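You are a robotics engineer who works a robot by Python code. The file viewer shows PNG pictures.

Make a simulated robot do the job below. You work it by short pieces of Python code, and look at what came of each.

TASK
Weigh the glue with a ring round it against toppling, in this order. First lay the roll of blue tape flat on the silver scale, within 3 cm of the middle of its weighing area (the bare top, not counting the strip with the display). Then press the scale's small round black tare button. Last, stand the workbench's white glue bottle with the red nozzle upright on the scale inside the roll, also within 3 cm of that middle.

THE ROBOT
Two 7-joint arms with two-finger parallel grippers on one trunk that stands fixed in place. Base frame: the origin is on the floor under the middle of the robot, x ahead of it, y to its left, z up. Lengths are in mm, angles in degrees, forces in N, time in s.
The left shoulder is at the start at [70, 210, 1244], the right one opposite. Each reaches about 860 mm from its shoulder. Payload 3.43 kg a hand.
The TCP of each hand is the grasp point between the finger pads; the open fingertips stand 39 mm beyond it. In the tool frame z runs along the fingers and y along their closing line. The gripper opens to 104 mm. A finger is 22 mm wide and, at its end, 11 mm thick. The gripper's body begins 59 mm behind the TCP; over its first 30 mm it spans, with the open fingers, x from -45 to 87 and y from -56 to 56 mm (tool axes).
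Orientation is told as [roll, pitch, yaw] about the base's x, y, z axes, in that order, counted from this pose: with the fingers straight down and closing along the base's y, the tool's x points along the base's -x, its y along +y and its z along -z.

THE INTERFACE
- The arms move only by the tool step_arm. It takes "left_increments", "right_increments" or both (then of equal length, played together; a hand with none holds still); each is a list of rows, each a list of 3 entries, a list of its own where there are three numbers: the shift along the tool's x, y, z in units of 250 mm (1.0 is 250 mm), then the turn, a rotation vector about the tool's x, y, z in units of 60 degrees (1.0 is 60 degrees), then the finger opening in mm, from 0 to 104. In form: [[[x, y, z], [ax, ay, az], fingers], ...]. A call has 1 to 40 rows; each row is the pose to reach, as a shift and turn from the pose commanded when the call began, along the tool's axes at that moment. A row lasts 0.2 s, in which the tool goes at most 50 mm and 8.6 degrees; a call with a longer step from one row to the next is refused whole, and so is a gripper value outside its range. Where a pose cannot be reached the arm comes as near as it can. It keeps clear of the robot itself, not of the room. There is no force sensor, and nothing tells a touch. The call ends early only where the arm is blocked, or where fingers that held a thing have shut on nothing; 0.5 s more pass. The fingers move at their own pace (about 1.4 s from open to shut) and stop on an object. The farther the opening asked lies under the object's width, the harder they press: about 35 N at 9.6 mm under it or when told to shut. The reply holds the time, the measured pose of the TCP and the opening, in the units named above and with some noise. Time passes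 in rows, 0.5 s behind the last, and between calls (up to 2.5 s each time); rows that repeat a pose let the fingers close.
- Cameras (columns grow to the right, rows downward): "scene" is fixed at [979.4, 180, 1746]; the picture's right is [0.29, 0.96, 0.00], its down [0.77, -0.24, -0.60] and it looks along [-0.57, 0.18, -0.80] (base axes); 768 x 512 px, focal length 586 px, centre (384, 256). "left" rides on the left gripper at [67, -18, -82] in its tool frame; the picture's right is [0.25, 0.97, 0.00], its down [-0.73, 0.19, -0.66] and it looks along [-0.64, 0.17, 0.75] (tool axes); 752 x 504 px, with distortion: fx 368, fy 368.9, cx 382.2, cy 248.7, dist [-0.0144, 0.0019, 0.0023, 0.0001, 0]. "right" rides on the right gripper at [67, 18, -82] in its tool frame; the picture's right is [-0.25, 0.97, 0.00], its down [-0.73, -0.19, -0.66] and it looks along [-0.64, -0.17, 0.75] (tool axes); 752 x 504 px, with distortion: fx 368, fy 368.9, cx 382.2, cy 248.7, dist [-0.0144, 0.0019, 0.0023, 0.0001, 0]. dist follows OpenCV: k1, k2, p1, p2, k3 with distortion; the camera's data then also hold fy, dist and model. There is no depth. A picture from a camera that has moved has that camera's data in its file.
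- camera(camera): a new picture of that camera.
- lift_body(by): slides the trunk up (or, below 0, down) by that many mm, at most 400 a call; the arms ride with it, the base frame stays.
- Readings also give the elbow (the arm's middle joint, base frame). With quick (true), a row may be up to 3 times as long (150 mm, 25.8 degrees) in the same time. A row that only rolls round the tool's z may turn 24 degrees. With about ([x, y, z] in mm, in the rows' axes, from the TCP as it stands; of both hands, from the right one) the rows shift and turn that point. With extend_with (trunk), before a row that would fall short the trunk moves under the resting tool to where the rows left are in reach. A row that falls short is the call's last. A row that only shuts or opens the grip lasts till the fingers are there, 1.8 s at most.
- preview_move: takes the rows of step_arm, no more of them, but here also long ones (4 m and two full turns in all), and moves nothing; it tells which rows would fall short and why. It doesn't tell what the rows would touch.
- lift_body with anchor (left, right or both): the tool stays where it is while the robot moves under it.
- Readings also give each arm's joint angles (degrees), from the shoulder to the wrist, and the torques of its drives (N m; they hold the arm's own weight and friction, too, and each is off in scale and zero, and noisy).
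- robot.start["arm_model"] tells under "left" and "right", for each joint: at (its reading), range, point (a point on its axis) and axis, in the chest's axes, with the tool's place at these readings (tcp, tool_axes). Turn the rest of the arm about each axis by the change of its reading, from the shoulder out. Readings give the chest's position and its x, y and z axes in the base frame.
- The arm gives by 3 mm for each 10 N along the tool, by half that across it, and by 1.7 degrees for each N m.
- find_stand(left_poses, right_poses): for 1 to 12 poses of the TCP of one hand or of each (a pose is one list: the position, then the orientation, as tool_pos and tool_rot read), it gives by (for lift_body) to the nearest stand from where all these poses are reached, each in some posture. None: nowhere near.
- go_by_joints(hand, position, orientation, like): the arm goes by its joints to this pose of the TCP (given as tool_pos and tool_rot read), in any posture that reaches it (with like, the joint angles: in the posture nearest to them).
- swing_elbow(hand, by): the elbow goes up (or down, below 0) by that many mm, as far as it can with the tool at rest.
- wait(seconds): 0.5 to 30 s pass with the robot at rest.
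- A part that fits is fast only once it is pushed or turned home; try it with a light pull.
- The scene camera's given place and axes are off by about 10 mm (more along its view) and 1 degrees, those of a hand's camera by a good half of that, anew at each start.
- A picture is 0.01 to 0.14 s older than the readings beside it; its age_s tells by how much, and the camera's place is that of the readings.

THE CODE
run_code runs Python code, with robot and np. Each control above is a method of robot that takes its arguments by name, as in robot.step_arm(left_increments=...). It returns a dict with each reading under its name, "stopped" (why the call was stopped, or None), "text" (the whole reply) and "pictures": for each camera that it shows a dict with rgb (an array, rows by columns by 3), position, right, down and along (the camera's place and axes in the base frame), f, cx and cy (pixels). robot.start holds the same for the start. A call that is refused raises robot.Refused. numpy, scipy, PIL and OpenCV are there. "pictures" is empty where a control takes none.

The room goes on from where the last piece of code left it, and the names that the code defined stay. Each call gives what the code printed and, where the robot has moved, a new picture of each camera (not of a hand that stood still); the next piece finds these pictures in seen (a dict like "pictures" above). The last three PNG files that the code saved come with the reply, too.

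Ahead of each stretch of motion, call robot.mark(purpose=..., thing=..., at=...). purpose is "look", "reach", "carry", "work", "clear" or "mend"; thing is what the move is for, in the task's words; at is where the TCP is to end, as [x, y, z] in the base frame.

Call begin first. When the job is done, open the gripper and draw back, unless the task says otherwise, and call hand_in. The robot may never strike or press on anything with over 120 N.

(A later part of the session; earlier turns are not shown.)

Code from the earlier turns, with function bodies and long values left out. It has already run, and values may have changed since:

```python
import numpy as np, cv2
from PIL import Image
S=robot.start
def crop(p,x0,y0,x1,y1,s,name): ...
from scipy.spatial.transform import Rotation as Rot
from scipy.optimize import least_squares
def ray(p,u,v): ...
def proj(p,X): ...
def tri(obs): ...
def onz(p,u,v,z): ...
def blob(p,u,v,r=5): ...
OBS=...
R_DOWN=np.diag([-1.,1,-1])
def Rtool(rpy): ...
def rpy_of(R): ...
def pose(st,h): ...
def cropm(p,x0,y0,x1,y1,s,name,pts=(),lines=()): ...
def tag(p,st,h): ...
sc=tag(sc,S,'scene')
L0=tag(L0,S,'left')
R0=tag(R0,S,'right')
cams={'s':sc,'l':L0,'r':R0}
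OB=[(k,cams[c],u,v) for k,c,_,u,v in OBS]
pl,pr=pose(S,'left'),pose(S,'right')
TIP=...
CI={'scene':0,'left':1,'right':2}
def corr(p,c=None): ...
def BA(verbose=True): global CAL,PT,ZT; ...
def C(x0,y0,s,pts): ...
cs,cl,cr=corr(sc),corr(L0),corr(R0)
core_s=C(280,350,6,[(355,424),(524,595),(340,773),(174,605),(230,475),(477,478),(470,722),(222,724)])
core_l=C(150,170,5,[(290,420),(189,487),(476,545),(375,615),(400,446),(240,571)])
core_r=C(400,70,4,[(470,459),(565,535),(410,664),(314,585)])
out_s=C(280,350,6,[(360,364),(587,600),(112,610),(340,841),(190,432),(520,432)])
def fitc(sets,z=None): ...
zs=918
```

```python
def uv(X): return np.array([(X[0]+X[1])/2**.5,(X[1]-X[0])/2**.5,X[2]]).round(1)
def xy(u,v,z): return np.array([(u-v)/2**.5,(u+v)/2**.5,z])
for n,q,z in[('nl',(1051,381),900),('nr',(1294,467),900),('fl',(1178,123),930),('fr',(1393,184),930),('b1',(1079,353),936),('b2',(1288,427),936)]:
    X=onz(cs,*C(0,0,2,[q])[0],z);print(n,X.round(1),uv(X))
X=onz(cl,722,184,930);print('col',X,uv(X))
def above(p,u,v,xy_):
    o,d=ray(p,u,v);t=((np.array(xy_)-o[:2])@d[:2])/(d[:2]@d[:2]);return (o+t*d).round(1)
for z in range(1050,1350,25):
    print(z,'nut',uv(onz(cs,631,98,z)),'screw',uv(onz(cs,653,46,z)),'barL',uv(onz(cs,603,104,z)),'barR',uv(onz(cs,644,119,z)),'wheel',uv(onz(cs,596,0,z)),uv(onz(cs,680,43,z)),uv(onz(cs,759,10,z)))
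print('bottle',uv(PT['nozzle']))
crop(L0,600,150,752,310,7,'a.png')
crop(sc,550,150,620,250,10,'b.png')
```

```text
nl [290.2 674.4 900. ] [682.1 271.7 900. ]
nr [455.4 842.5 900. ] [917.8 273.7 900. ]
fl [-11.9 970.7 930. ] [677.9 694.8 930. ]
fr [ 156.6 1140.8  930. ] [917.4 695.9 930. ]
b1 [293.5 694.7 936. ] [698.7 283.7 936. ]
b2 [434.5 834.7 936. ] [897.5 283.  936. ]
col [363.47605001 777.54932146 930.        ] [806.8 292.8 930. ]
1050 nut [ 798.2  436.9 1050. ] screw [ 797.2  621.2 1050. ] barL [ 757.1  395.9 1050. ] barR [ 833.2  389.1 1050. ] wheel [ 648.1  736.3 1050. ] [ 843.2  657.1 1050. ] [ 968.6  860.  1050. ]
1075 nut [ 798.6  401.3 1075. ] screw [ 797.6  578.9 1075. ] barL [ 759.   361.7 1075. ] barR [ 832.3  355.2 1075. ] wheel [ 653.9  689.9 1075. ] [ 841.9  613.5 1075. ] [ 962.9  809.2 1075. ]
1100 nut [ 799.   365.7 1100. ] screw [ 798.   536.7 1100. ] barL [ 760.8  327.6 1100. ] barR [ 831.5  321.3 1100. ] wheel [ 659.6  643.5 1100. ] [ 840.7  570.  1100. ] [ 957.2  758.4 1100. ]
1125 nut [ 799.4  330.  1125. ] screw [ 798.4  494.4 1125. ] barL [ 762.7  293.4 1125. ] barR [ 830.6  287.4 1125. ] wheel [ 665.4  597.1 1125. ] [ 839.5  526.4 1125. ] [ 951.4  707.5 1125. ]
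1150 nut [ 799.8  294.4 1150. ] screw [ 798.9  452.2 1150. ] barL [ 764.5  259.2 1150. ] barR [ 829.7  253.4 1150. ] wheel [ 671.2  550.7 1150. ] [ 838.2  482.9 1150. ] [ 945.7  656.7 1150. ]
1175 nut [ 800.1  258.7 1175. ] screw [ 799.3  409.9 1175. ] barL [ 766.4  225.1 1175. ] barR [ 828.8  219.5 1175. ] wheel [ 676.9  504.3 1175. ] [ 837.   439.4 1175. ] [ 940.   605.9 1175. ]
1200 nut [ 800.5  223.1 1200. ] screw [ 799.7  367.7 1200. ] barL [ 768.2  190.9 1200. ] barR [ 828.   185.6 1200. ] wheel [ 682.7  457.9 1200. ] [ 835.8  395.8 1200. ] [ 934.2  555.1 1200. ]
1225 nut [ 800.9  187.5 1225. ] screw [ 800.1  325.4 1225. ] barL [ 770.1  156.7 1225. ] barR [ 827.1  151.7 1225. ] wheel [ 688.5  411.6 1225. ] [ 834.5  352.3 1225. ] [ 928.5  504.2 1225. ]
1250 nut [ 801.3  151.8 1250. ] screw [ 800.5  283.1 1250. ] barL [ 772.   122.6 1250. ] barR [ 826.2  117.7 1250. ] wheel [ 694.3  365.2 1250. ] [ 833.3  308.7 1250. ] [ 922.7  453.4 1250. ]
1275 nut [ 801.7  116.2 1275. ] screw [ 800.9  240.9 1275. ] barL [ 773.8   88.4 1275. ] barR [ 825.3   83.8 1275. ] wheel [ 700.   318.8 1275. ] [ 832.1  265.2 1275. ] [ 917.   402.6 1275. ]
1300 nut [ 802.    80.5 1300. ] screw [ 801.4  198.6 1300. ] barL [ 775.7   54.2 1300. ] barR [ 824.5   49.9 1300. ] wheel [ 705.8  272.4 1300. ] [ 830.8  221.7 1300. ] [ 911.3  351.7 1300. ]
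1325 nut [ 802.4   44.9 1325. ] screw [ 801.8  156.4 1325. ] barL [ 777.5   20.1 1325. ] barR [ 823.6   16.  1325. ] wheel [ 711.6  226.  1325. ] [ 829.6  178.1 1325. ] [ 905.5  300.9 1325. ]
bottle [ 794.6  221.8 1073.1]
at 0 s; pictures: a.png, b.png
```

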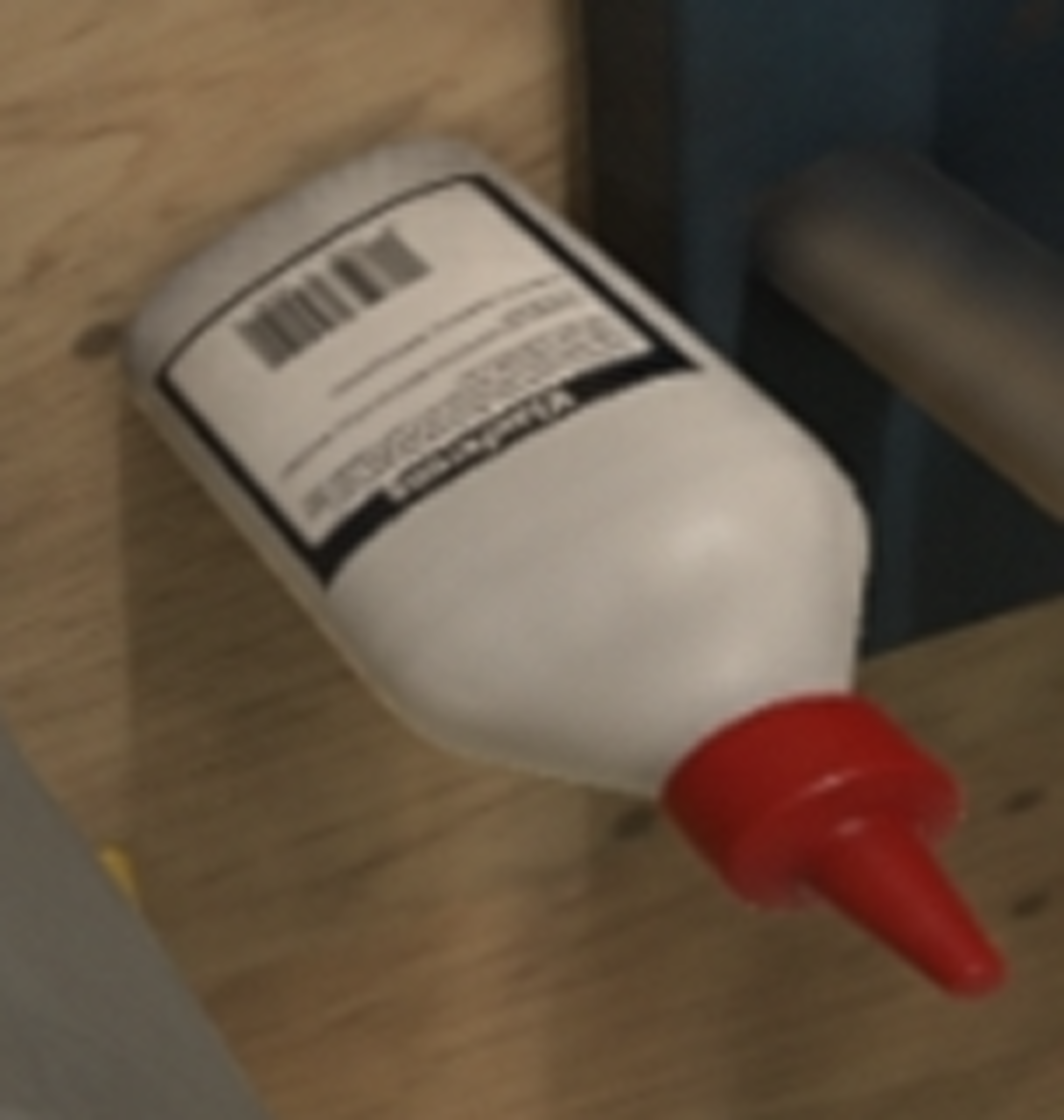

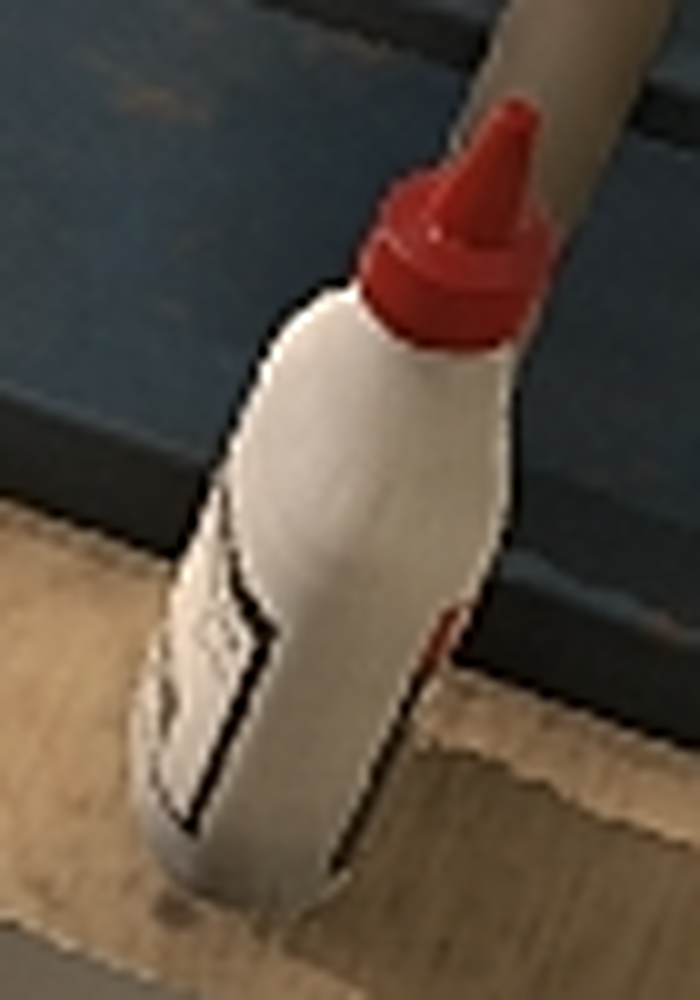

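```python
Lq=lambda q:C(600,150,7,[q])[0]; Sq=lambda q:C(550,150,10,[q])[0]
b1=tri([(cl,*Lq((157,378))),(cs,*Sq((193,833)))]);t1=tri([(cl,*Lq((327,588))),(cs,*Sq((278,630)))])
print(uv(b1[0]),b1[1],uv(t1[0]),t1[1])
print('far',uv(onz(cl,*Lq((482,174)),b1[0][2])),uv(onz(cl,*Lq((702,370)),t1[0][2])))
print('front near',uv(onz(cs,*Sq((335,870)),b1[0][2])),uv(onz(cs,*Sq((448,612)),t1[0][2])))
ct=tri([(cl,*Lq((855,842))),(cs,*Sq((465,228)))]);print('captop',uv(ct[0]),ct[1])
AM=S['arm_model']
def fk(h,q,st=None,full=False):
    st=st or S; m=AM[h]; R=np.eye(3); t=np.zeros(3); pts=[]
    for i in range(7):
        p=np.array(m['point'][i]);a=np.array(m['axis'][i]);a=a/np.linalg.norm(a)
        pts.append(R@p+t)
        Ri=Rot.from_rotvec(a*np.radians(q[i]-m['at'][i])).as_matrix()
        t=t+R@(p-Ri@p);R=R@Ri
    pts.append(R@np.array(m['tcp'])+t)
    A=np.array(st['chest axes']).T;c=np.array(st['chest position'])
    pts=np.array(pts)@A.T+c; Rt=A@R@np.array(m['tool_axes']).T
    return (pts,Rt) if full else (pts[-1],Rt)
print(fk('left',S['left_joint angles'],full=True)[0].round(0))
print(fk('right',S['right_joint angles'],full=True)[0].round(0))
def ik(h,t,R,q0,st=None,w=0.02):
    rg=np.array(AM[h]['range'])
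    def res(q):
        a,B=fk(h,q,st)
        return np.r_[a-t,5*np.degrees(Rot.from_matrix(B@R.T).as_rotvec()),w*(q-q0)]
    s=least_squares(res,np.clip(q0,rg[:,0]+1.1,rg[:,1]-1.1),bounds=(rg[:,0]+1,rg[:,1]-1))
    return s.x,np.linalg.norm(s.fun[:6])
import inspect
print([a for a in dir(robot) if a[0]!='_'])
```

```text
[790.4 190.8 918. ] [0.2, 0.2] [791.3 189.9 976.2] [0.4, 0.4]
far [772.8 244.3 918. ] [773.2 244.3 976.2]
front near [815.7 194.7 918. ] [816.  207.1 976.2]
captop [ 794.5  221.6 1047.8] [0.8, 0.8]
[[  70.  139. 1245.]
 [  70.  209. 1245.]
 [  63.  286. 1319.]
 [  75.  459. 1500.]
 [ 255.  327. 1472.]
 [ 301.  358. 1420.]
 [ 301.  358. 1365.]
 [ 302.  357. 1221.]]
[[  70. -139. 1245.]
 [  70. -210. 1245.]
 [ 141. -192. 1322.]
 [ 309. -121. 1494.]
 [ 369.   96. 1502.]
 [ 426.   90. 1452.]
 [ 427.   90. 1397.]
 [ 428.   90. 1253.]]
['Refused', 'start']
at 0 s; pictures: none, as the robot has not moved
```

```python
from scipy.spatial.transform import Slerp
from math import comb
ST=S
def bez(P,n=200):
    P=np.array(P,float);k=len(P)-1;s=np.linspace(0,1,n)[:,None]
    return sum(comb(k,i)*s**i*(1-s)**(k-i)*P[i] for i in range(k+1))
def plan(ctrl,R1,g0,g1,v=40,w=7,rs=(0,1),gs=(0,1),start=None,nmin=2):
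    t0,R0_=start or pose(ST,'left')
    B=bez([t0]+list(ctrl));L=np.r_[0,np.cumsum(np.linalg.norm(np.diff(B,axis=0),axis=1))]
    rv=Rot.from_matrix(R0_.T@R1).as_rotvec()
    for n in range(nmin,41):
        vel=np.minimum(1,np.minimum(np.arange(n)+.6,np.arange(n)[::-1]+.5)/2.5);s=np.cumsum(vel)/vel.sum()
        T=np.stack([np.interp(s*L[-1],L,B[:,i]) for i in range(3)],1)
        f=np.clip((s-rs[0])/(rs[1]-rs[0]),0,1);gg=np.clip((s-gs[0])/(gs[1]-gs[0]),0,1)
        if np.diff(np.r_[0,s]).max()*L[-1]<=v and np.diff(np.r_[0,f]).max()*np.degrees(np.linalg.norm(rv))<=w: break
    return [(T[i],R0_@Rot.from_rotvec(rv*f[i]).as_matrix(),g0+(g1-g0)*gg[i]) for i in range(n)]
def rows(path,start=None):
    t0,R0_=start or pose(ST,'left')
    return [[(R0_.T@(t-t0)/250).tolist(),(np.degrees(Rot.from_matrix(R0_.T@R).as_rotvec())/60).tolist(),float(g)] for t,R,g in path]
def show(st):
    for k in['stopped','time','left_tool_pos','left_tool_rot','left_finger_gap','left_joint angles','left_joint torques','left_elbow','right_tool_pos','chest position']: print(k,st.get(k))
LOG=[]
def go(path,start=None,**kw):
    global ST
    ST=robot.step_arm(left_increments=rows(path,start),**kw);LOG.append(ST);show(ST);return ST
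def prev(path): print(robot.preview_move(left_increments=rows(path))['text'])
def Rside(head,th):
    h=np.array([np.cos(np.radians(head)),np.sin(np.radians(head)),0]);up=np.array([0,0,1.]);th=np.radians(th)
    z=h*np.sin(th)-up*np.cos(th);x=h*np.cos(th)+up*np.sin(th)
    return np.stack([x,np.cross(z,x),z],1)
Rg=Rtool([0,0,-90])
p1=plan([[520,360,1130],[636,215,1080],[636,196.3,1005]],Rg,104,50,v=45,rs=(0,.9),gs=(.2,.9))
print(len(p1));prev(p1)
Rb=Rside(63,72);print(rpy_of(Rb))
later=[(np.array([636,196,944.]),Rg,50),(np.array([636,196,1030.]),Rg,50),(np.array([425,575,1030.]),Rg,50),(np.array([425,575,963.]),Rg,50),(np.array([434,460,1000.]),Rtool([0,0,-117]),50),(np.array([434,460,957.]),Rtool([0,0,-117]),50),(np.array([405,719,985.])-Rb[:,2]*110,Rb,50),(np.array([405,719,985.]),Rb,50),(np.array([472,575,1050.]),Rb,50),(np.array([472,575,1004.]),Rb,50)]
prev(p1+later)
q=np.array(S['left_joint angles'])
for t,R,g in p1[::3]+later:
    q,e=ik('left',t-[10,-3.5,-3],R,q);print(t.round(),q.round(),round(e,1),fk('left',q,full=True)[0][3].round())
```

```text
17
left hand would fall short: row 12, 13, 14, 15, 16, 17 (row 12: joint 2, 5 at its end (1 is at the shoulder); short by 32.0 mm and 7.0 degrees; another posture of the arm reaches the last pose; with extend_with the robot looks for a place from which the rows are in reach)
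[   0.   72. -117.]
left hand would fall short: row 12, 13, 14, 15, 16, 17, 18, 19, 20, 27 (row 12: joint 2, 5 at its end (1 is at the shoulder); short by 32.0 mm and 7.0 degrees; another posture of the arm reaches the last pose; with extend_with the robot looks for a place from which the rows are in reach)
[ 319.  354. 1216.] [  4. 135.  19. 131. -70.  46. 144.] 0.0 [  83.  456. 1502.]
[ 392.  348. 1184.] [-12. 139.  20. 121. -62.  40. 126.] 0.0 [ 156.  437. 1506.]
[ 471.  327. 1149.] [-28. 146.  22. 109. -54.  38. 107.] 0.0 [ 237.  398. 1497.]
[ 544.  289. 1111.] [-51. 146.  47.  91. -71.  31.  80.] 0.0 [ 320.  389. 1424.]
[ 605.  240. 1067.] [-65. 146.  64.  84. -76.  21.  58.] 34.1 [ 357.  385. 1364.]
[ 636.  198. 1011.] [-65. 146.  55.  90. -59.  18.  57.] 76.5 [ 357.  387. 1359.]
[636. 196. 944.] [-65. 146.  44.  94. -46.  15.  61.] 96.9 [ 357.  390. 1355.]
[ 636.  196. 1030.] [-65. 146.  58.  89. -63.  18.  56.] 74.1 [ 357.  387. 1361.]
[ 425.  575. 1030.] [-47. 110.  39.  78. -83.  15.   4.] 0.0 [ 190.  535. 1324.]
[425. 575. 963.] [-57. 109.  39.  79. -72.  14.   6.] 0.0 [ 197.  538. 1298.]
[ 434.  460. 1000.] [-52. 114.  42. 102. -75.  11.   4.] 0.0 [ 210.  527. 1326.]
[434. 460. 957.] [-58. 114.  41. 101. -69.   8.   4.] 0.0 [ 219.  527. 1310.]
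[ 358.  626. 1019.] [-65. 138. -10. 124. -83. -68.  83.] 6.6 [ 319.  451. 1328.]
[405. 719. 985.] [-65. 138. -25. 101. -25. -60.  34.] 0.0 [ 313.  456. 1328.]
[ 472.  575. 1050.] [-61. 146.   5. 115. -81. -51.  66.] 0.0 [ 344.  406. 1361.]
[ 472.  575. 1004.] [-65. 146.   4. 112. -73. -53.  62.] 16.6 [ 350.  408. 1342.]
at 0 s; pictures: scene
```

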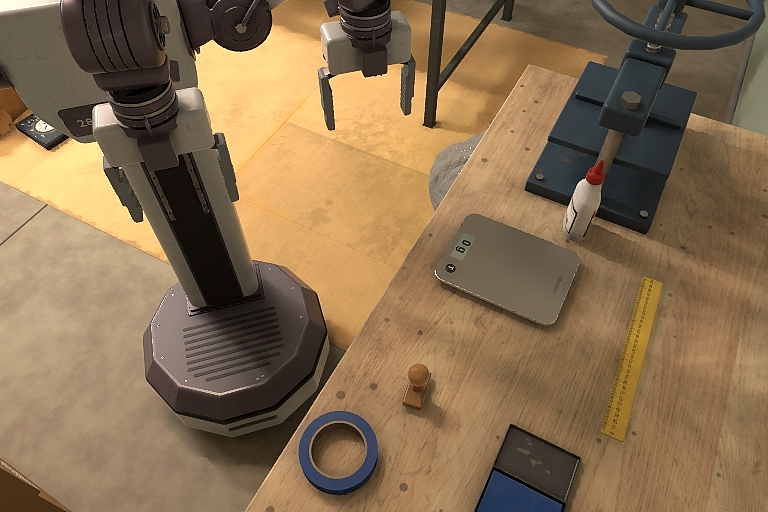

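```python
OFF=np.array([10,-3.5,-3])
rg=np.array(AM['left']['range'])
rng=np.random.default_rng(0)
sol=[]
for i in range(40):
    q,e=ik('left',np.array([636,196,1010.])-OFF,Rg,rng.uniform(rg[:,0],rg[:,1]))
    if e<1: sol.append(q)
for q in sorted(sol,key=lambda q:q[2]): print(q.round(),fk('left',q,full=True)[0][3].round())
qA,e=ik('left',np.array([636,196,1010.])-OFF,Rg,np.array([100,20,-120,60,-60,20,50.]));print('qA',qA.round(),e)
q=qA
for t,R,g in later:
    q,e=ik('left',t-OFF,R,q);print(t.round(),q.round(),round(e,1),fk('left',q,full=True)[0][3].round())
q0=np.array(S['left_joint angles'])
for s in np.linspace(0,1,9):
    P,R=fk('left',q0+(qA-q0)*s,full=True);print(P[3].round(),P[5].round(),P[7].round(),rpy_of(R).round())
```

```text
[ 114.   11. -146.   69.  -48.   39.   61.] [ 400.  263. 1368.]
[ 104.   17. -116.   58.  -78.   23.   41.] [ 412.  285. 1314.]
[ 101.   17. -109.   55.  -83.   18.   37.] [ 414.  286. 1301.]
[ 101.   17. -109.   55.  -83.   18.   37.] [ 414.  286. 1301.]
[ 101.   17. -109.   55.  -83.   18.   37.] [ 414.  287. 1301.]
[101. -19. 109.  55.  83.  18. 145.] [ 411.  120. 1301.]
[101. -19. 109.  55.  83.  18. 145.] [ 411.  120. 1301.]
[101. -19. 109.  55.  83.  18. 145.] [ 411.  120. 1301.]
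[101. -19. 109.  55.  83.  18. 145.] [ 411.  120. 1301.]
[101. -19. 109.  55.  83.  18. 145.] [ 411.  120. 1301.]
[101. -19. 109.  55.  83.  18. 145.] [ 411.  120. 1301.]
[114. -14. 146.  69.  49.  39. 122.] [ 399.  143. 1366.]
[114. -14. 146.  69.  49.  39. 122.] [ 399.  143. 1366.]
[114. -14. 146.  69.  49.  39. 122.] [ 399.  143. 1366.]
qA [ 107.   16. -124.   61.  -71.   28.   45.] 0.0030118697161682488
[636. 196. 944.] [ 100.   16. -125.   60.  -66.   24.   46.] 0.0 [ 417.  282. 1287.]
[ 636.  196. 1030.] [ 109.   15. -124.   61.  -73.   30.   44.] 0.0 [ 406.  280. 1340.]
[ 425.  575. 1030.] [ 133.   70. -141.   78.  -83.   15.    3.] 0.0 [ 190.  535. 1324.]
[425. 575. 963.] [ 123.   71. -141.   79.  -72.   14.    6.] 0.0 [ 197.  538. 1298.]
[ 434.  460. 1000.] [ 128.   67. -138.  102.  -75.   11.    4.] 0.0 [ 210.  527. 1326.]
[434. 460. 957.] [ 122.   66. -139.  101.  -69.    8.    4.] 0.0 [ 219.  527. 1310.]
[ 358.  626. 1019.] [ 122.  100. -138.  125.  -65.  -86.  -14.] 0.0 [  48.  563. 1205.]
[405. 719. 985.] [ 101.   95. -139.  102.   10.  -66.  -69.] 0.0 [  63.  565. 1220.]
[ 472.  575. 1050.] [  86.   80. -122.  118.   46.  -96. -101.] 0.0 [ 158.  554. 1222.]
[ 472.  575. 1004.] [  83.   76. -128.  114.   45.  -94.  -92.] 0.0 [ 176.  548. 1214.]
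[  75.  459. 1500.] [ 301.  358. 1420.] [ 302.  357. 1221.] [-0. -0.  0.]
[  45.  519. 1419.] [ 295.  458. 1381.] [ 321.  400. 1192.] [-17.  -7.   3.]
[  54.  556. 1328.] [ 310.  519. 1302.] [ 350.  415. 1137.] [-32. -12.   3.]
[ 102.  564. 1248.] [ 357.  527. 1213.] [ 392.  390. 1072.] [-43. -16.  -2.]
[ 177.  546. 1195.] [ 423.  484. 1142.] [ 439.  332. 1015.] [-47. -20. -12.]
[ 262.  503. 1181.] [ 492.  410. 1106.] [480. 261. 974.] [-44. -24. -28.]
[ 338.  441. 1205.] [ 550.  328. 1106.] [516. 205. 952.] [-32. -24. -49.]
[ 391.  365. 1259.] [ 595.  256. 1141.] [561. 186. 957.] [-16. -17. -72.]
[ 409.  282. 1328.] [ 626.  199. 1212.] [ 626.  199. 1013.] [  0.  -0. -90.]
at 0 s; pictures: none, as the robot has not moved
```

```python
qA,e=ik('left',np.array([636,196,1075.])-OFF,Rg,np.array([114,14,-136,63,-66,38,50.]));print(qA.round(),e)
print(min(fk('left',q0+(qA-q0)*s)[0][2] for s in np.linspace(0,1,30)))
robot.mark(purpose='reach',thing='roll of blue tape',at=[636,196,944])
ST=robot.go_by_joints(hand='left',position=[636,196.3,1075],orientation=[0,0,-90],like=qA.round(1).tolist());LOG.append(ST);show(ST)
```

```text
[ 117.   13. -135.   63.  -66.   40.   48.] 0.0005512696902531144
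989.0860706143576
stopped None
time 4.8
left_tool_pos [639.2, 194.7, 1077.1]
left_tool_rot [-0.1, -0.1, -90.1]
left_finger_gap 104.2
left_joint angles [115.4, 13.1, -131.3, 60.7, -70.7, 38.2, 45.3]
left_joint torques [25.52, -0.44, 2.79, -4.14, -0.08, 0.04, -0.07]
left_elbow [394.1, 268.9, 1376.5]
right_tool_pos [438.0, 86.9, 1249.7]
chest position [12.0, -3.9, 1246.7]
at 5 s; pictures: scene, left
```

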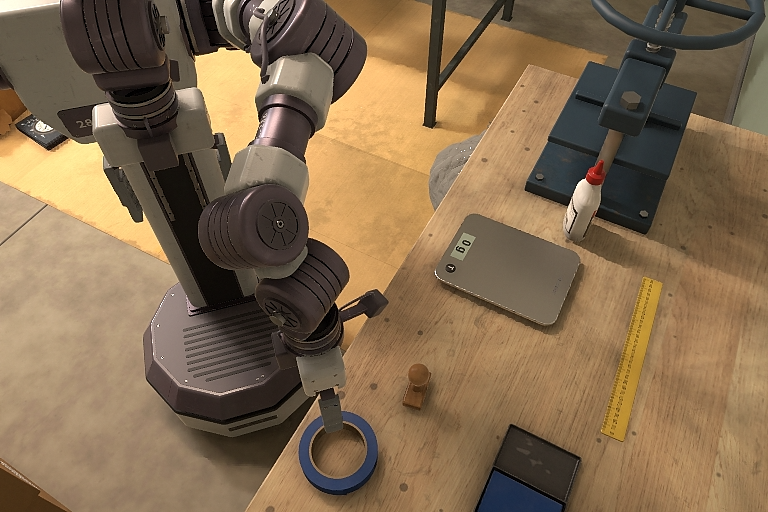

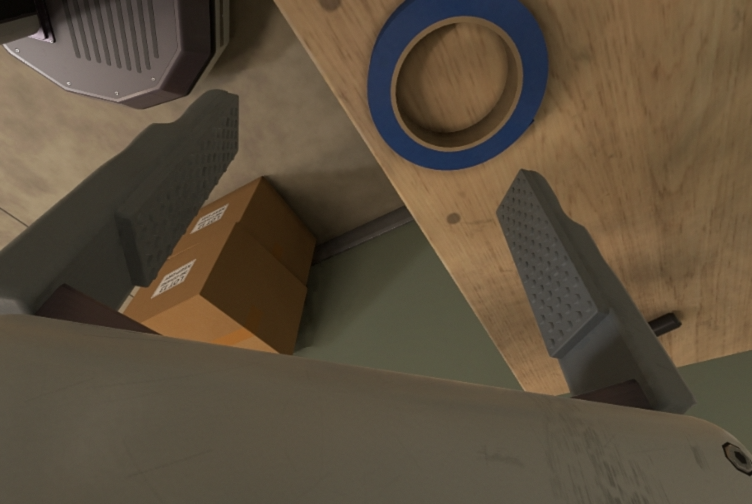

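```python
L1=tag(seen['left'],ST,'left');S1=tag(seen['scene'],ST,'scene')
def circ(c,r,z,n=90):
    a=np.linspace(0,2*np.pi,n);return np.stack([c[0]+r*np.cos(a),c[1]+r*np.sin(a),np.full(n,z)],1)
c1=corr(L1);print(L1['position'])
cropm(L1,300,0,600,240,4,'a.png',proj(c1,[PT['K1'],PT['K6']]),[proj(c1,circ((682.8,196.2),r,z)) for r,z in[(55.6,924.3),(40.8,924.3),(38,900.4)]])
crop(S1,260,270,440,500,5,'b.png')
r=robot.camera(camera='left');print(r['text'])
```

```text
[ 621.4  261.5 1158.7]
taken
at 5 s; pictures: a.png, b.png
```

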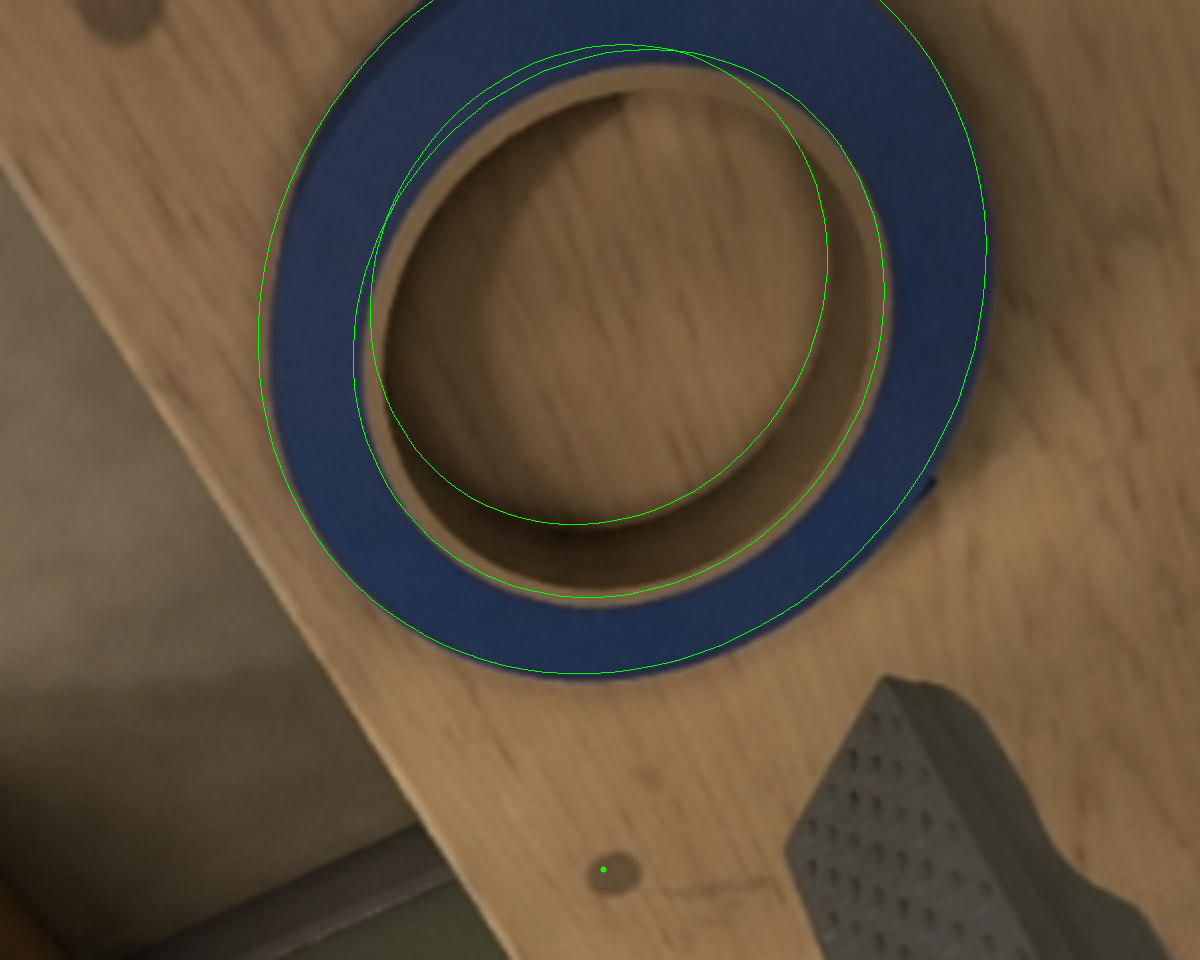

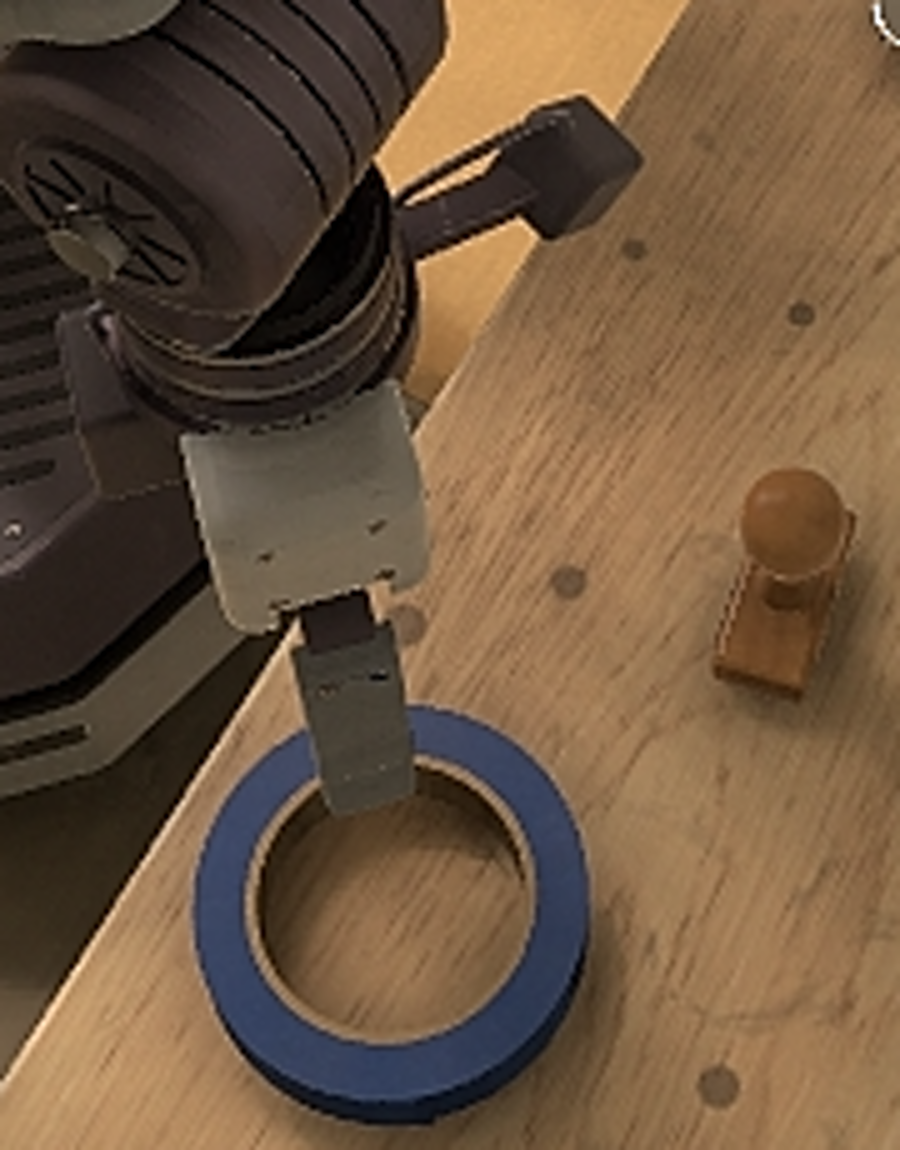

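```python
OB.append(('K6',L1,*blob(L1,453,218,9)))
core_1=C(300,0,4,[(650,64),(893,300),(595,607),(364,370),(450,163),(830,135),(820,497),(430,535)])
cc,_=fitc([(c1,core_1)],924.3);print(cc,_)
for p,pts in[(sc,core_s),(L0,core_l),(R0,core_r),(L1,core_1)]:
    c_,_=fitc([(corr(p),pts)],924.3);OB.append(('tape0',p,*proj(corr(p),[c_[0],c_[1],924.3])[0]))
BA()
cc,_=fitc([(corr(L1),core_1)],PT['tape0'][2]);print(cc,_)
tg=np.array([cc[0]-46.5,cc[1],ZT+39+6]);print(tg)
p=plan([tg],Rg,104,48,v=28,gs=(0,.45));print(len(p));prev(p)
assert abs(ZT-900)<4
go(p);
```

```text
[685.1 195.   40.7 925. ] [ 0.1 -0.1  0.1  0.2 -0.2  0.1 -0.1 -0.2]
cost 11.72154099518413 ZT 900.9315755371609 +- 2.2246169876334845 hw 10.478717181526184
[[ -1.65 -10.64   5.45   0.12  -0.36   0.09]
 [  1.91   5.02  -0.38  -0.32  -0.56  -0.6 ]
 [  0.3   -8.42   6.41   0.    -0.04   0.2 ]]
K1 [596.7 220.1 900.9] [0.9 0.8 2.2]
K2 [598.2 271.8 900.9] [1.  0.9 2.2]
K3 [754.5 269.5 900.9] [1.4 1.1 2.3]
K4 [530.1 371.8 900.9] [1.  0.9 2.2]
K5 [491.  326.4 900.9] [0.9 0.8 2.2]
K6 [729.2  86.6 901. ] [1.1 1.1 2.2]
K7 [342.3 456.9 901. ] [1.1 1.3 2.2]
K8 [429.  691.7 900.9] [1.6 2.3 2.2]
bolt [294.1 693.3 936.1] [1.6 2.6 2.7]
button [435.  459.3 919.4] [1.1 1.2 2.4]
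nozzle [ 405.8  718.5 1072.4] [1.4 2.1 1.6]
tape0 [684.4 195.1 925.5] [0.8 0.7 2.4]
[684.5 194.9  40.5 925. ] [ 0.1 -0.1  0.2  0.2 -0.2  0.1 -0.1 -0.2]
[638.         194.9        945.93157554]
8
every row is in reach
stopped None
time 7.4
left_tool_pos [634.9, 197.2, 943.4]
left_tool_rot [-0.2, 0.4, -90.1]
left_finger_gap 48.0
left_joint angles [101.4, 15.7, -128.4, 62.3, -62.4, 25.2, 49.1]
left_joint torques [27.09, 0.04, 3.71, -2.7, 0.06, -0.02, 0.0]
left_elbow [412.7, 282.5, 1296.1]
right_tool_pos [437.9, 86.9, 1249.8]
chest position [12.0, -3.9, 1246.7]
at 7 s; pictures: scene, left
```

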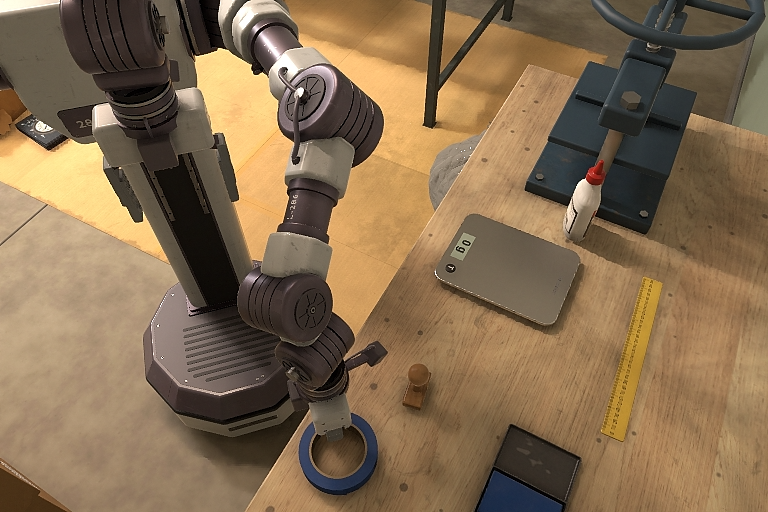

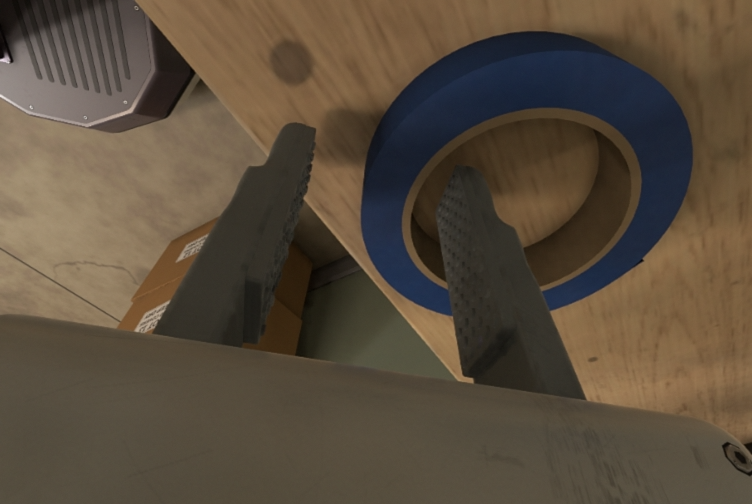

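```python
L2=tag(seen['left'],ST,'left')
CMD=(np.array([636,196.3,1075])+tg-np.array([639.2,194.7,1077.1]),Rg);print(CMD[0])
OB.append(('K1',L2,*blob(L2,292,62,30)));print(OB[-1][2:])
def blue_edge(p,c,r,z,sgn,angs,hw=4):
    q=corr(p);im=p['rgb'].astype(np.float32);b=cv2.GaussianBlur(im[...,0],(0,0),.7);out=[]
    for a in np.radians(angs):
        rr=np.linspace(r-hw,r+hw,81);P=proj(q,np.stack([c[0]+rr*np.cos(a),c[1]+rr*np.sin(a),np.full(81,z)],1)).astype(np.float32)
        val=cv2.remap(b,P[None,:,0],P[None,:,1],cv2.INTER_CUBIC)[0];g=np.convolve(np.gradient(val)*sgn,np.ones(7),'same');out.append(tuple(P[np.argmax(g)]))
    return out
core_2=blue_edge(L2,PT['tape0'],40.6,925,-1,list(range(-30,250,15)))
for z in(922,925,928): print(fitc([(corr(L2),core_2)],z)[0],fitc([(corr(L1),core_1)],z)[0],fitc([(corr(sc),core_s)],z)[0])
c_,e=fitc([(corr(L2),core_2)],925);print(e);OB.append(('tape0',L2,*proj(corr(L2),[c_[0],c_[1],925])[0]))
BA()
c2=corr(L2)
cropm(L2,250,10,720,340,3,'a.png',list(core_2)+list(proj(c2,[PT['K1']])),[proj(c2,circ(PT['tape0'],r,z)) for r,z in[(55.6,PT['tape0'][2]),(55.6,ZT),(38,PT['tape0'][2]),(38,ZT)]]);
```

```text
[634.8        196.5        943.83157554]
(np.float64(291.2657526009313), np.float64(61.74069390588455))
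[684.6 195.9  41.3 925. ] [685.4 193.9  41.1 925. ] [683.3 195.2  41.1 925. ]
[682.8 197.8  40.2 925. ] [684.6 194.7  40.6 925. ] [684.3 195.2  41.  925. ]
[681.  199.6  39.  925. ] [683.8 195.5  40.1 925. ] [685.3 195.2  40.8 925. ]
[ 0.  -0.2 -0.   0.1 -0.   0.1  0.   0.   0.   0.1 -0.  -0.  -0.  -0.
 -0.1  0.   0.   0.   0.1]
cost 15.721537212116864 ZT 896.9761761475281 +- 1.1566716788755795 hw 10.46218943985294
[[ -0.1  -12.43   2.69  -0.03  -0.42  -0.  ]
 [  1.46   6.01  -0.11   0.08  -0.34  -0.69]
 [  0.57  -7.96   6.55   0.22  -0.13   0.05]]
K1 [596.5 221.1 896.9] [0.4 0.5 1.2]
K2 [598.1 272.6 897. ] [0.9 0.8 1.2]
K3 [755.4 270.8 896.9] [1.  0.9 1.2]
K4 [529.6 373.1 897. ] [0.8 0.7 1.2]
K5 [490.3 327.4 897. ] [0.8 0.7 1.2]
K6 [730.5  86.2 897.1] [0.7 0.9 1.2]
K7 [340.7 458.2 897. ] [1.  1.  1.2]
K8 [427.2 694.9 896.9] [1.4 1.5 1.2]
bolt [291.5 696.4 932.5] [1.3 1.9 2. ]
button [434.  460.8 916. ] [1.  1.  1.7]
nozzle [ 404.5  720.9 1070.5] [1.3 1.6 1.4]
tape0 [685.1 195.4 921.3] [0.5 0.6 1. ]
at 7 s; pictures: a.png
```

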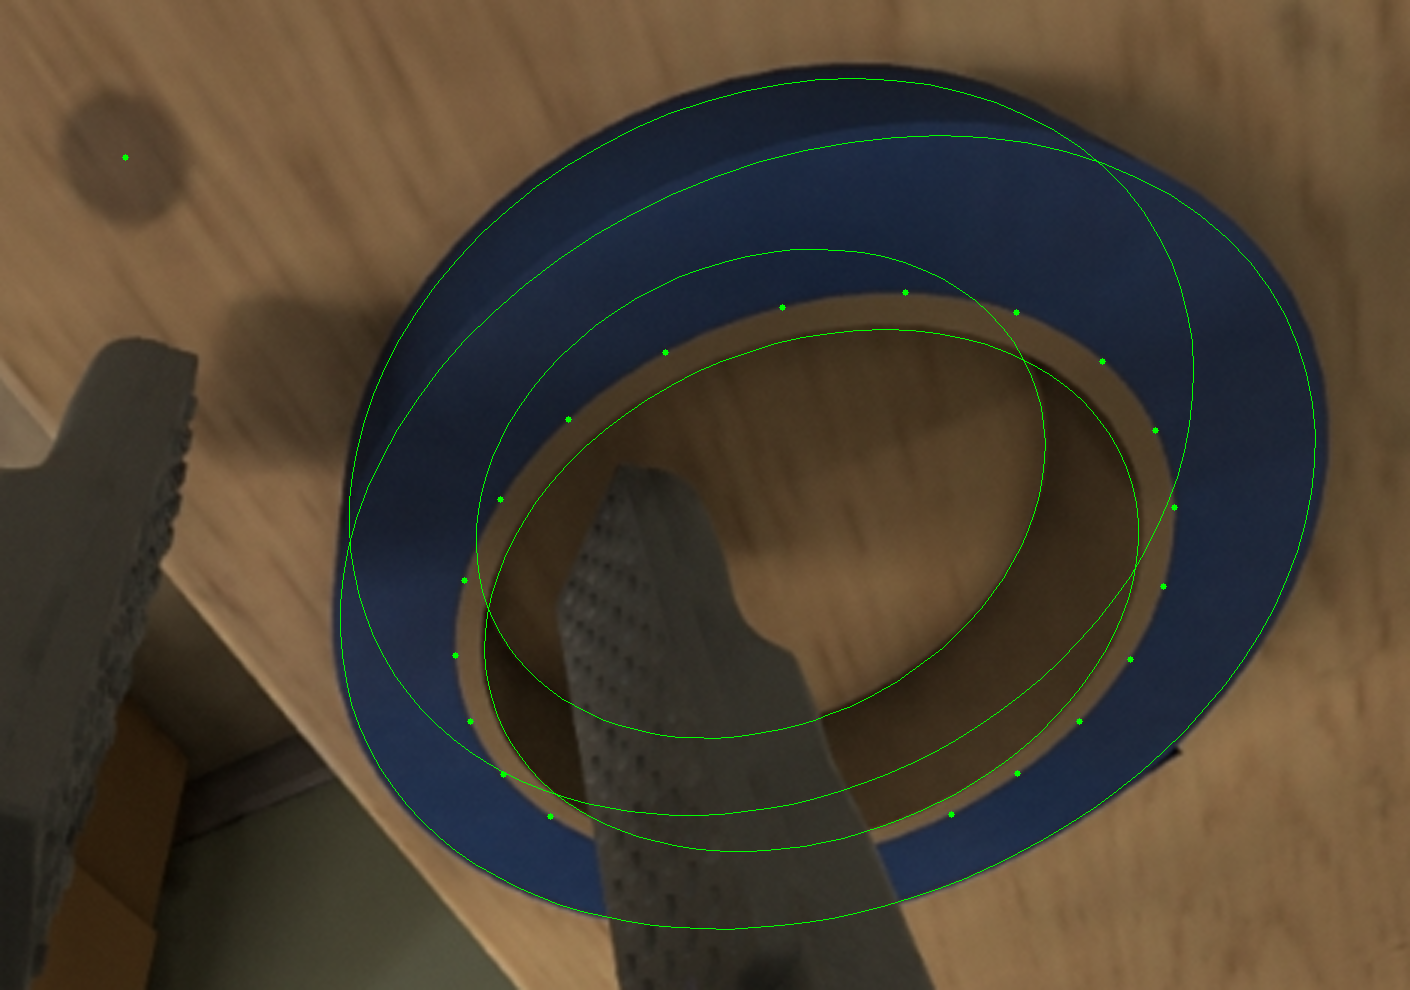

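```python
def mv(path,**kw):
    global CMD
    st=go(path,start=CMD,**kw);CMD=(np.array(path[-1][0]),path[-1][1]);return st
def prev(path): print(robot.preview_move(left_increments=rows(path,CMD))['text'])
G=np.array([638.5,195,941.5])
robot.mark(purpose='reach',thing='roll of blue tape',at=G.tolist())
mv([(G,Rg,36),(G,Rg,0)]);print(ST['text'])
```

```text
stopped None
time 8.3
left_tool_pos [637.4, 194.5, 940.7]
left_tool_rot [0.1, 0.2, -89.8]
left_finger_gap 19.2
left_joint angles [99.9, 15.5, -125.5, 59.9, -65.1, 23.9, 47.1]
left_joint torques [27.41, -0.45, 3.54, -3.18, 0.02, 0.04, -0.08]
left_elbow [417.1, 277.9, 1286.9]
right_tool_pos [437.8, 86.8, 1249.9]
chest position [12.1, -4.0, 1246.2]
time: 8.3
left_tool_pos: [637.4, 194.5, 940.7]
left_tool_rot: [0.1, 0.2, -89.8]
left_finger_gap: 19.2
left_joint angles: [99.9, 15.5, -125.5, 59.9, -65.1, 23.9, 47.1]
left_joint torques: [27.41, -0.45, 3.54, -3.18, 0.02, 0.04, -0.08]
left_elbow: [417.1, 277.9, 1286.9]
right_tool_pos: [437.8, 86.8, 1249.9]
right_tool_rot: [0.1, 0.0, 0.1]
right_finger_gap: 104.2
right_joint angles: [137.3, -9.8, -100.3, 76.3, -84.2, 49.0, 174.2]
right_joint torques: [15.12, 6.52, 4.23, -6.44, 0.1, -0.01, -0.02]
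right_elbow: [308.4, -118.7, 1492.7]
left joints allow a turn about the tool's z of: [230.0, -140.0]
trunk travel left (down, up): [-739.0, 201.0]
chest position: [12.1, -4.0, 1246.2]
chest axes: [[1.0, 0.0001, -0.0098], [0.0, 1.0, 0.0041], [0.0098, -0.0041, 0.9999]]
at 8 s; pictures: scene, left
```

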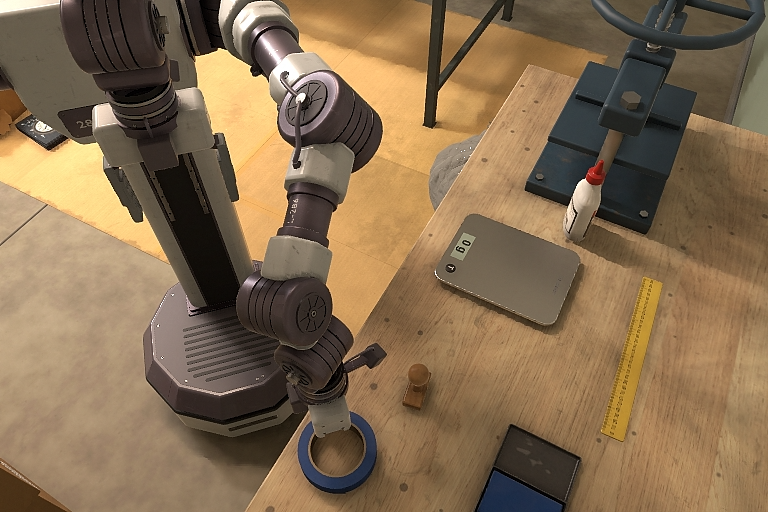

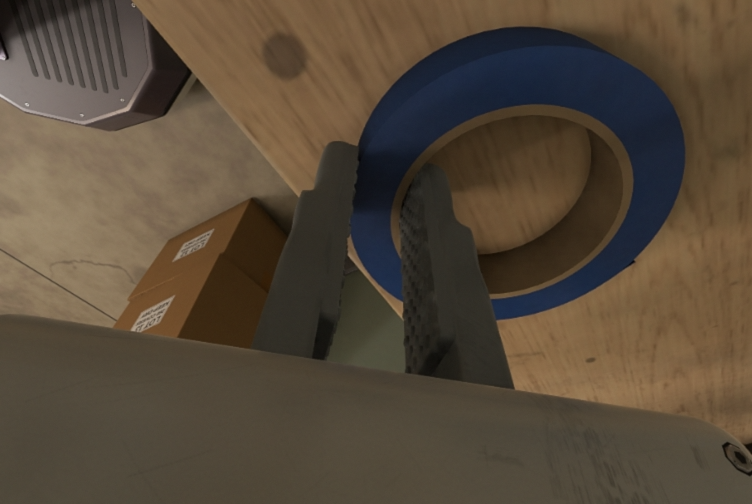

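```python
L3=tag(seen['left'],ST,'left');gripST=ST
cs,cl,cr=corr(sc),corr(L0),corr(R0)
stamp=tri([(cs,*C(280,350,6,[(832,146)])[0]),(cl,*C(150,170,5,[(805,565)])[0]),(cr,*C(400,70,4,[(985,364)])[0])]);print('stamp',stamp)
zs=914.5
E={n:uv(onz(cs,*C(420,140,5,[q])[0],zs)) for n,q in dict(e1a=(330,383),e1b=(760,553),e2a=(797,630),e2b=(690,890),e3a=(600,912),e3b=(105,697),e4a=(85,635),e4b=(222,395),d1=(217,463),d2=(279,486),d3=(213,604),d4=(151,579)).items()}
print(E)
um=((E['d2'][0]+E['d3'][0])/2+7+(E['e2a'][0]+E['e2b'][0])/2)/2;vm=np.mean([E[k][1] for k in('e1a','e1b','e3a','e3b')])
MID=xy(um,vm,zs);print(um,vm,MID)
core_3=blue_edge(L3,(684,195),41.3,921.3,-1,list(range(-30,170,15)));c3,e=fitc([(corr(L3),core_3)],921.3);print(c3,e)
off=c3[:2]-pose(ST,'left')[0][:2];print(off)
PL=np.r_[MID[:2]-off,940.7+zs-ZT];print(PL)
p=plan([G+[0,0,150],G+[-30,40,150],[PL[0]+10,PL[1]-40,1040],[PL[0],PL[1],1050],PL+[0,0,14]],Rg,0,0,v=40,start=CMD)
for t,R,g in p: print(t.round(),round(np.linalg.norm(t[:2]+off-stamp[0][:2])-57-17),round(t[2]-44-stamp[0][2]-17))
prev(p)
```

```text
stamp (array([625.1, 334.8, 957.8]), [0.4, 0.8, 0.9])
{'e1a': array([642.2, 158.7, 914.5]), 'e1b': array([807.9, 156.4, 914.5]), 'e2a': array([829.6, 129.7, 914.5]), 'e2b': array([829.8,  10.9, 914.5]), 'e3a': array([806.4, -10.9, 914.5]), 'e3b': array([627.7,  -9.3, 914.5]), 'e4a': array([610.4,  11.2, 914.5]), 'e4b': array([608.9, 134.5, 914.5]), 'd1': array([620.3, 103.8, 914.5]), 'd2': array([644.5, 104.5, 914.5]), 'd3': array([644.6,  44.5, 914.5]), 'd4': array([620.8,  44.3, 914.5])}
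740.625 73.72500000000001 [471.56951237 575.83240726 914.5       ]
[685.2 193.   41.7 925. ] [ 0.  -0.1 -0.   0.1  0.1  0.1  0.   0.  -0.  -0.1 -0.  -0.  -0.   0.1]
[47.8 -1.5]
[423.76951237 577.33240726 958.22382385]
[638. 195. 951.] 80 -68
[638. 196. 975.] 79 -44
[ 633.  204. 1011.] 70 -7
[ 620.  224. 1040.] 46 21
[ 602.  254. 1055.] 12 36
[ 583.  286. 1062.] -23 43
[ 564.  318. 1064.] -52 45
[ 545.  351. 1063.] -38 44
[ 526.  384. 1061.] -4 42
[ 508.  417. 1057.] 32 38
[ 489.  450. 1052.] 69 34
[ 472.  482. 1046.] 106 28
[ 454.  515. 1038.] 143 19
[ 438.  547. 1026.] 179 7
[ 426.  572. 1002.] 207 -17
[424. 577. 980.] 212 -39
[424. 577. 972.] 212 -47
every row is in reach
at 8 s; pictures: scene
```

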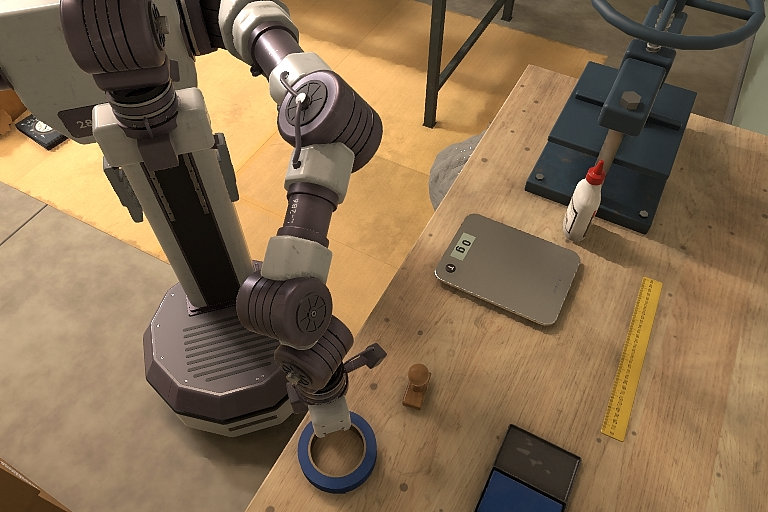

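```python
t1_,R1_=L1['tool']
for q in[(642,160),(582,97),(550,240),(500,150)]:
    print([ (R1_.T@(onz(cs,*C(260,270,5,[q])[0],t1_[2]+dz)-t1_)).round().tolist() for dz in(75,90,105,120)])
S3=tag(seen['scene'],ST,'scene')
crop(S3,260,270,440,500,5,'b.png')
```

```text
[[99.0, -30.0, -75.0], [96.0, -21.0, -90.0], [93.0, -12.0, -105.0], [90.0, -3.0, -120.0]]
[[90.0, -51.0, -75.0], [87.0, -42.0, -90.0], [85.0, -32.0, -105.0], [82.0, -23.0, -120.0]]
[[71.0, -15.0, -75.0], [69.0, -6.0, -90.0], [67.0, 2.0, -105.0], [65.0, 11.0, -120.0]]
[[67.0, -42.0, -75.0], [65.0, -33.0, -90.0], [63.0, -24.0, -105.0], [61.0, -15.0, -120.0]]
at 8 s; pictures: b.png
```

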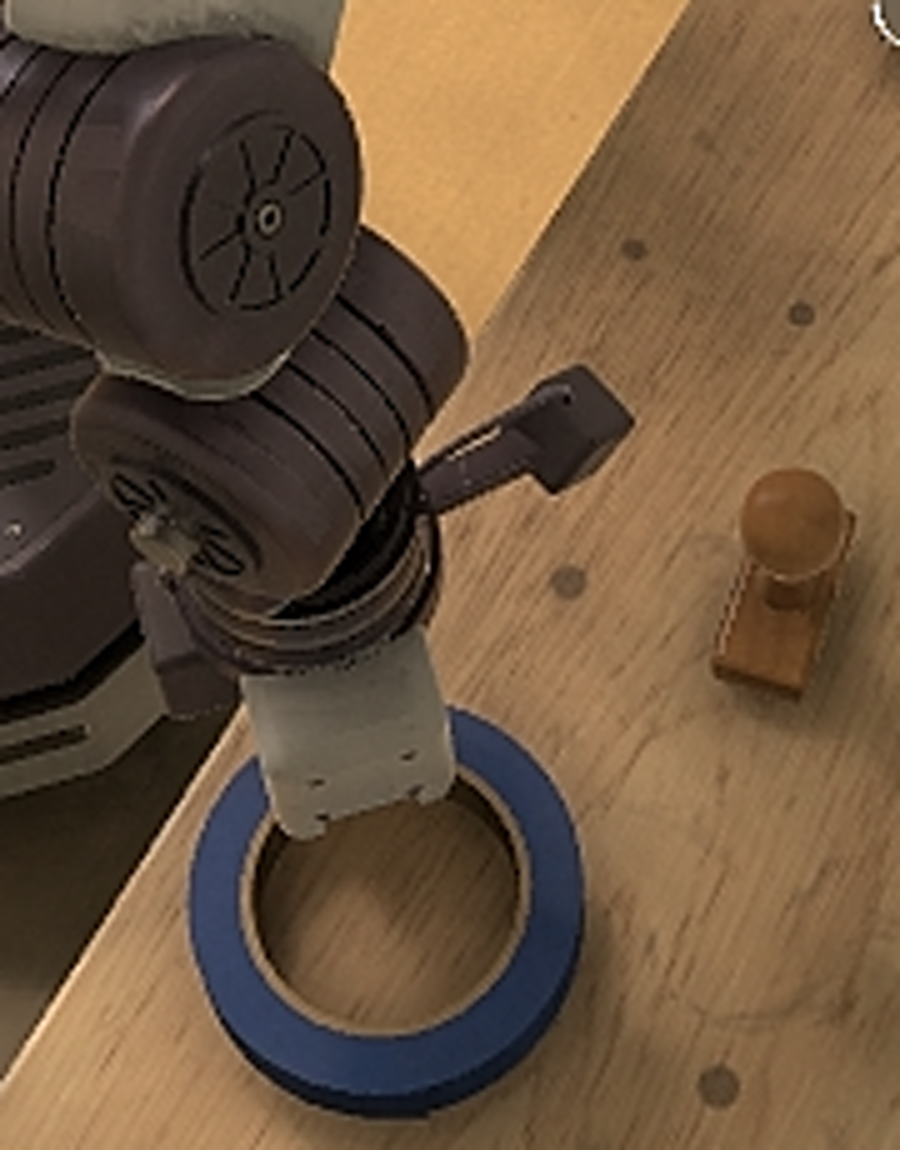

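```python
robot.mark(purpose='carry',thing='roll of blue tape',at=PL.round(1).tolist())
mv(p);
```

```text
stopped None
time 12.9
left_tool_pos [424.4, 575.9, 972.7]
left_tool_rot [-0.1, 0.3, -89.9]
left_finger_gap 19.2
left_joint angles [121.1, 71.9, -135.6, 79.2, -75.7, 11.9, 5.2]
left_joint torques [13.82, -8.28, 5.74, -1.38, 0.18, 0.03, -0.08]
left_elbow [193.2, 540.1, 1294.3]
right_tool_pos [438.0, 86.8, 1249.9]
chest position [11.3, -3.4, 1244.7]
at 13 s; pictures: scene, left
```

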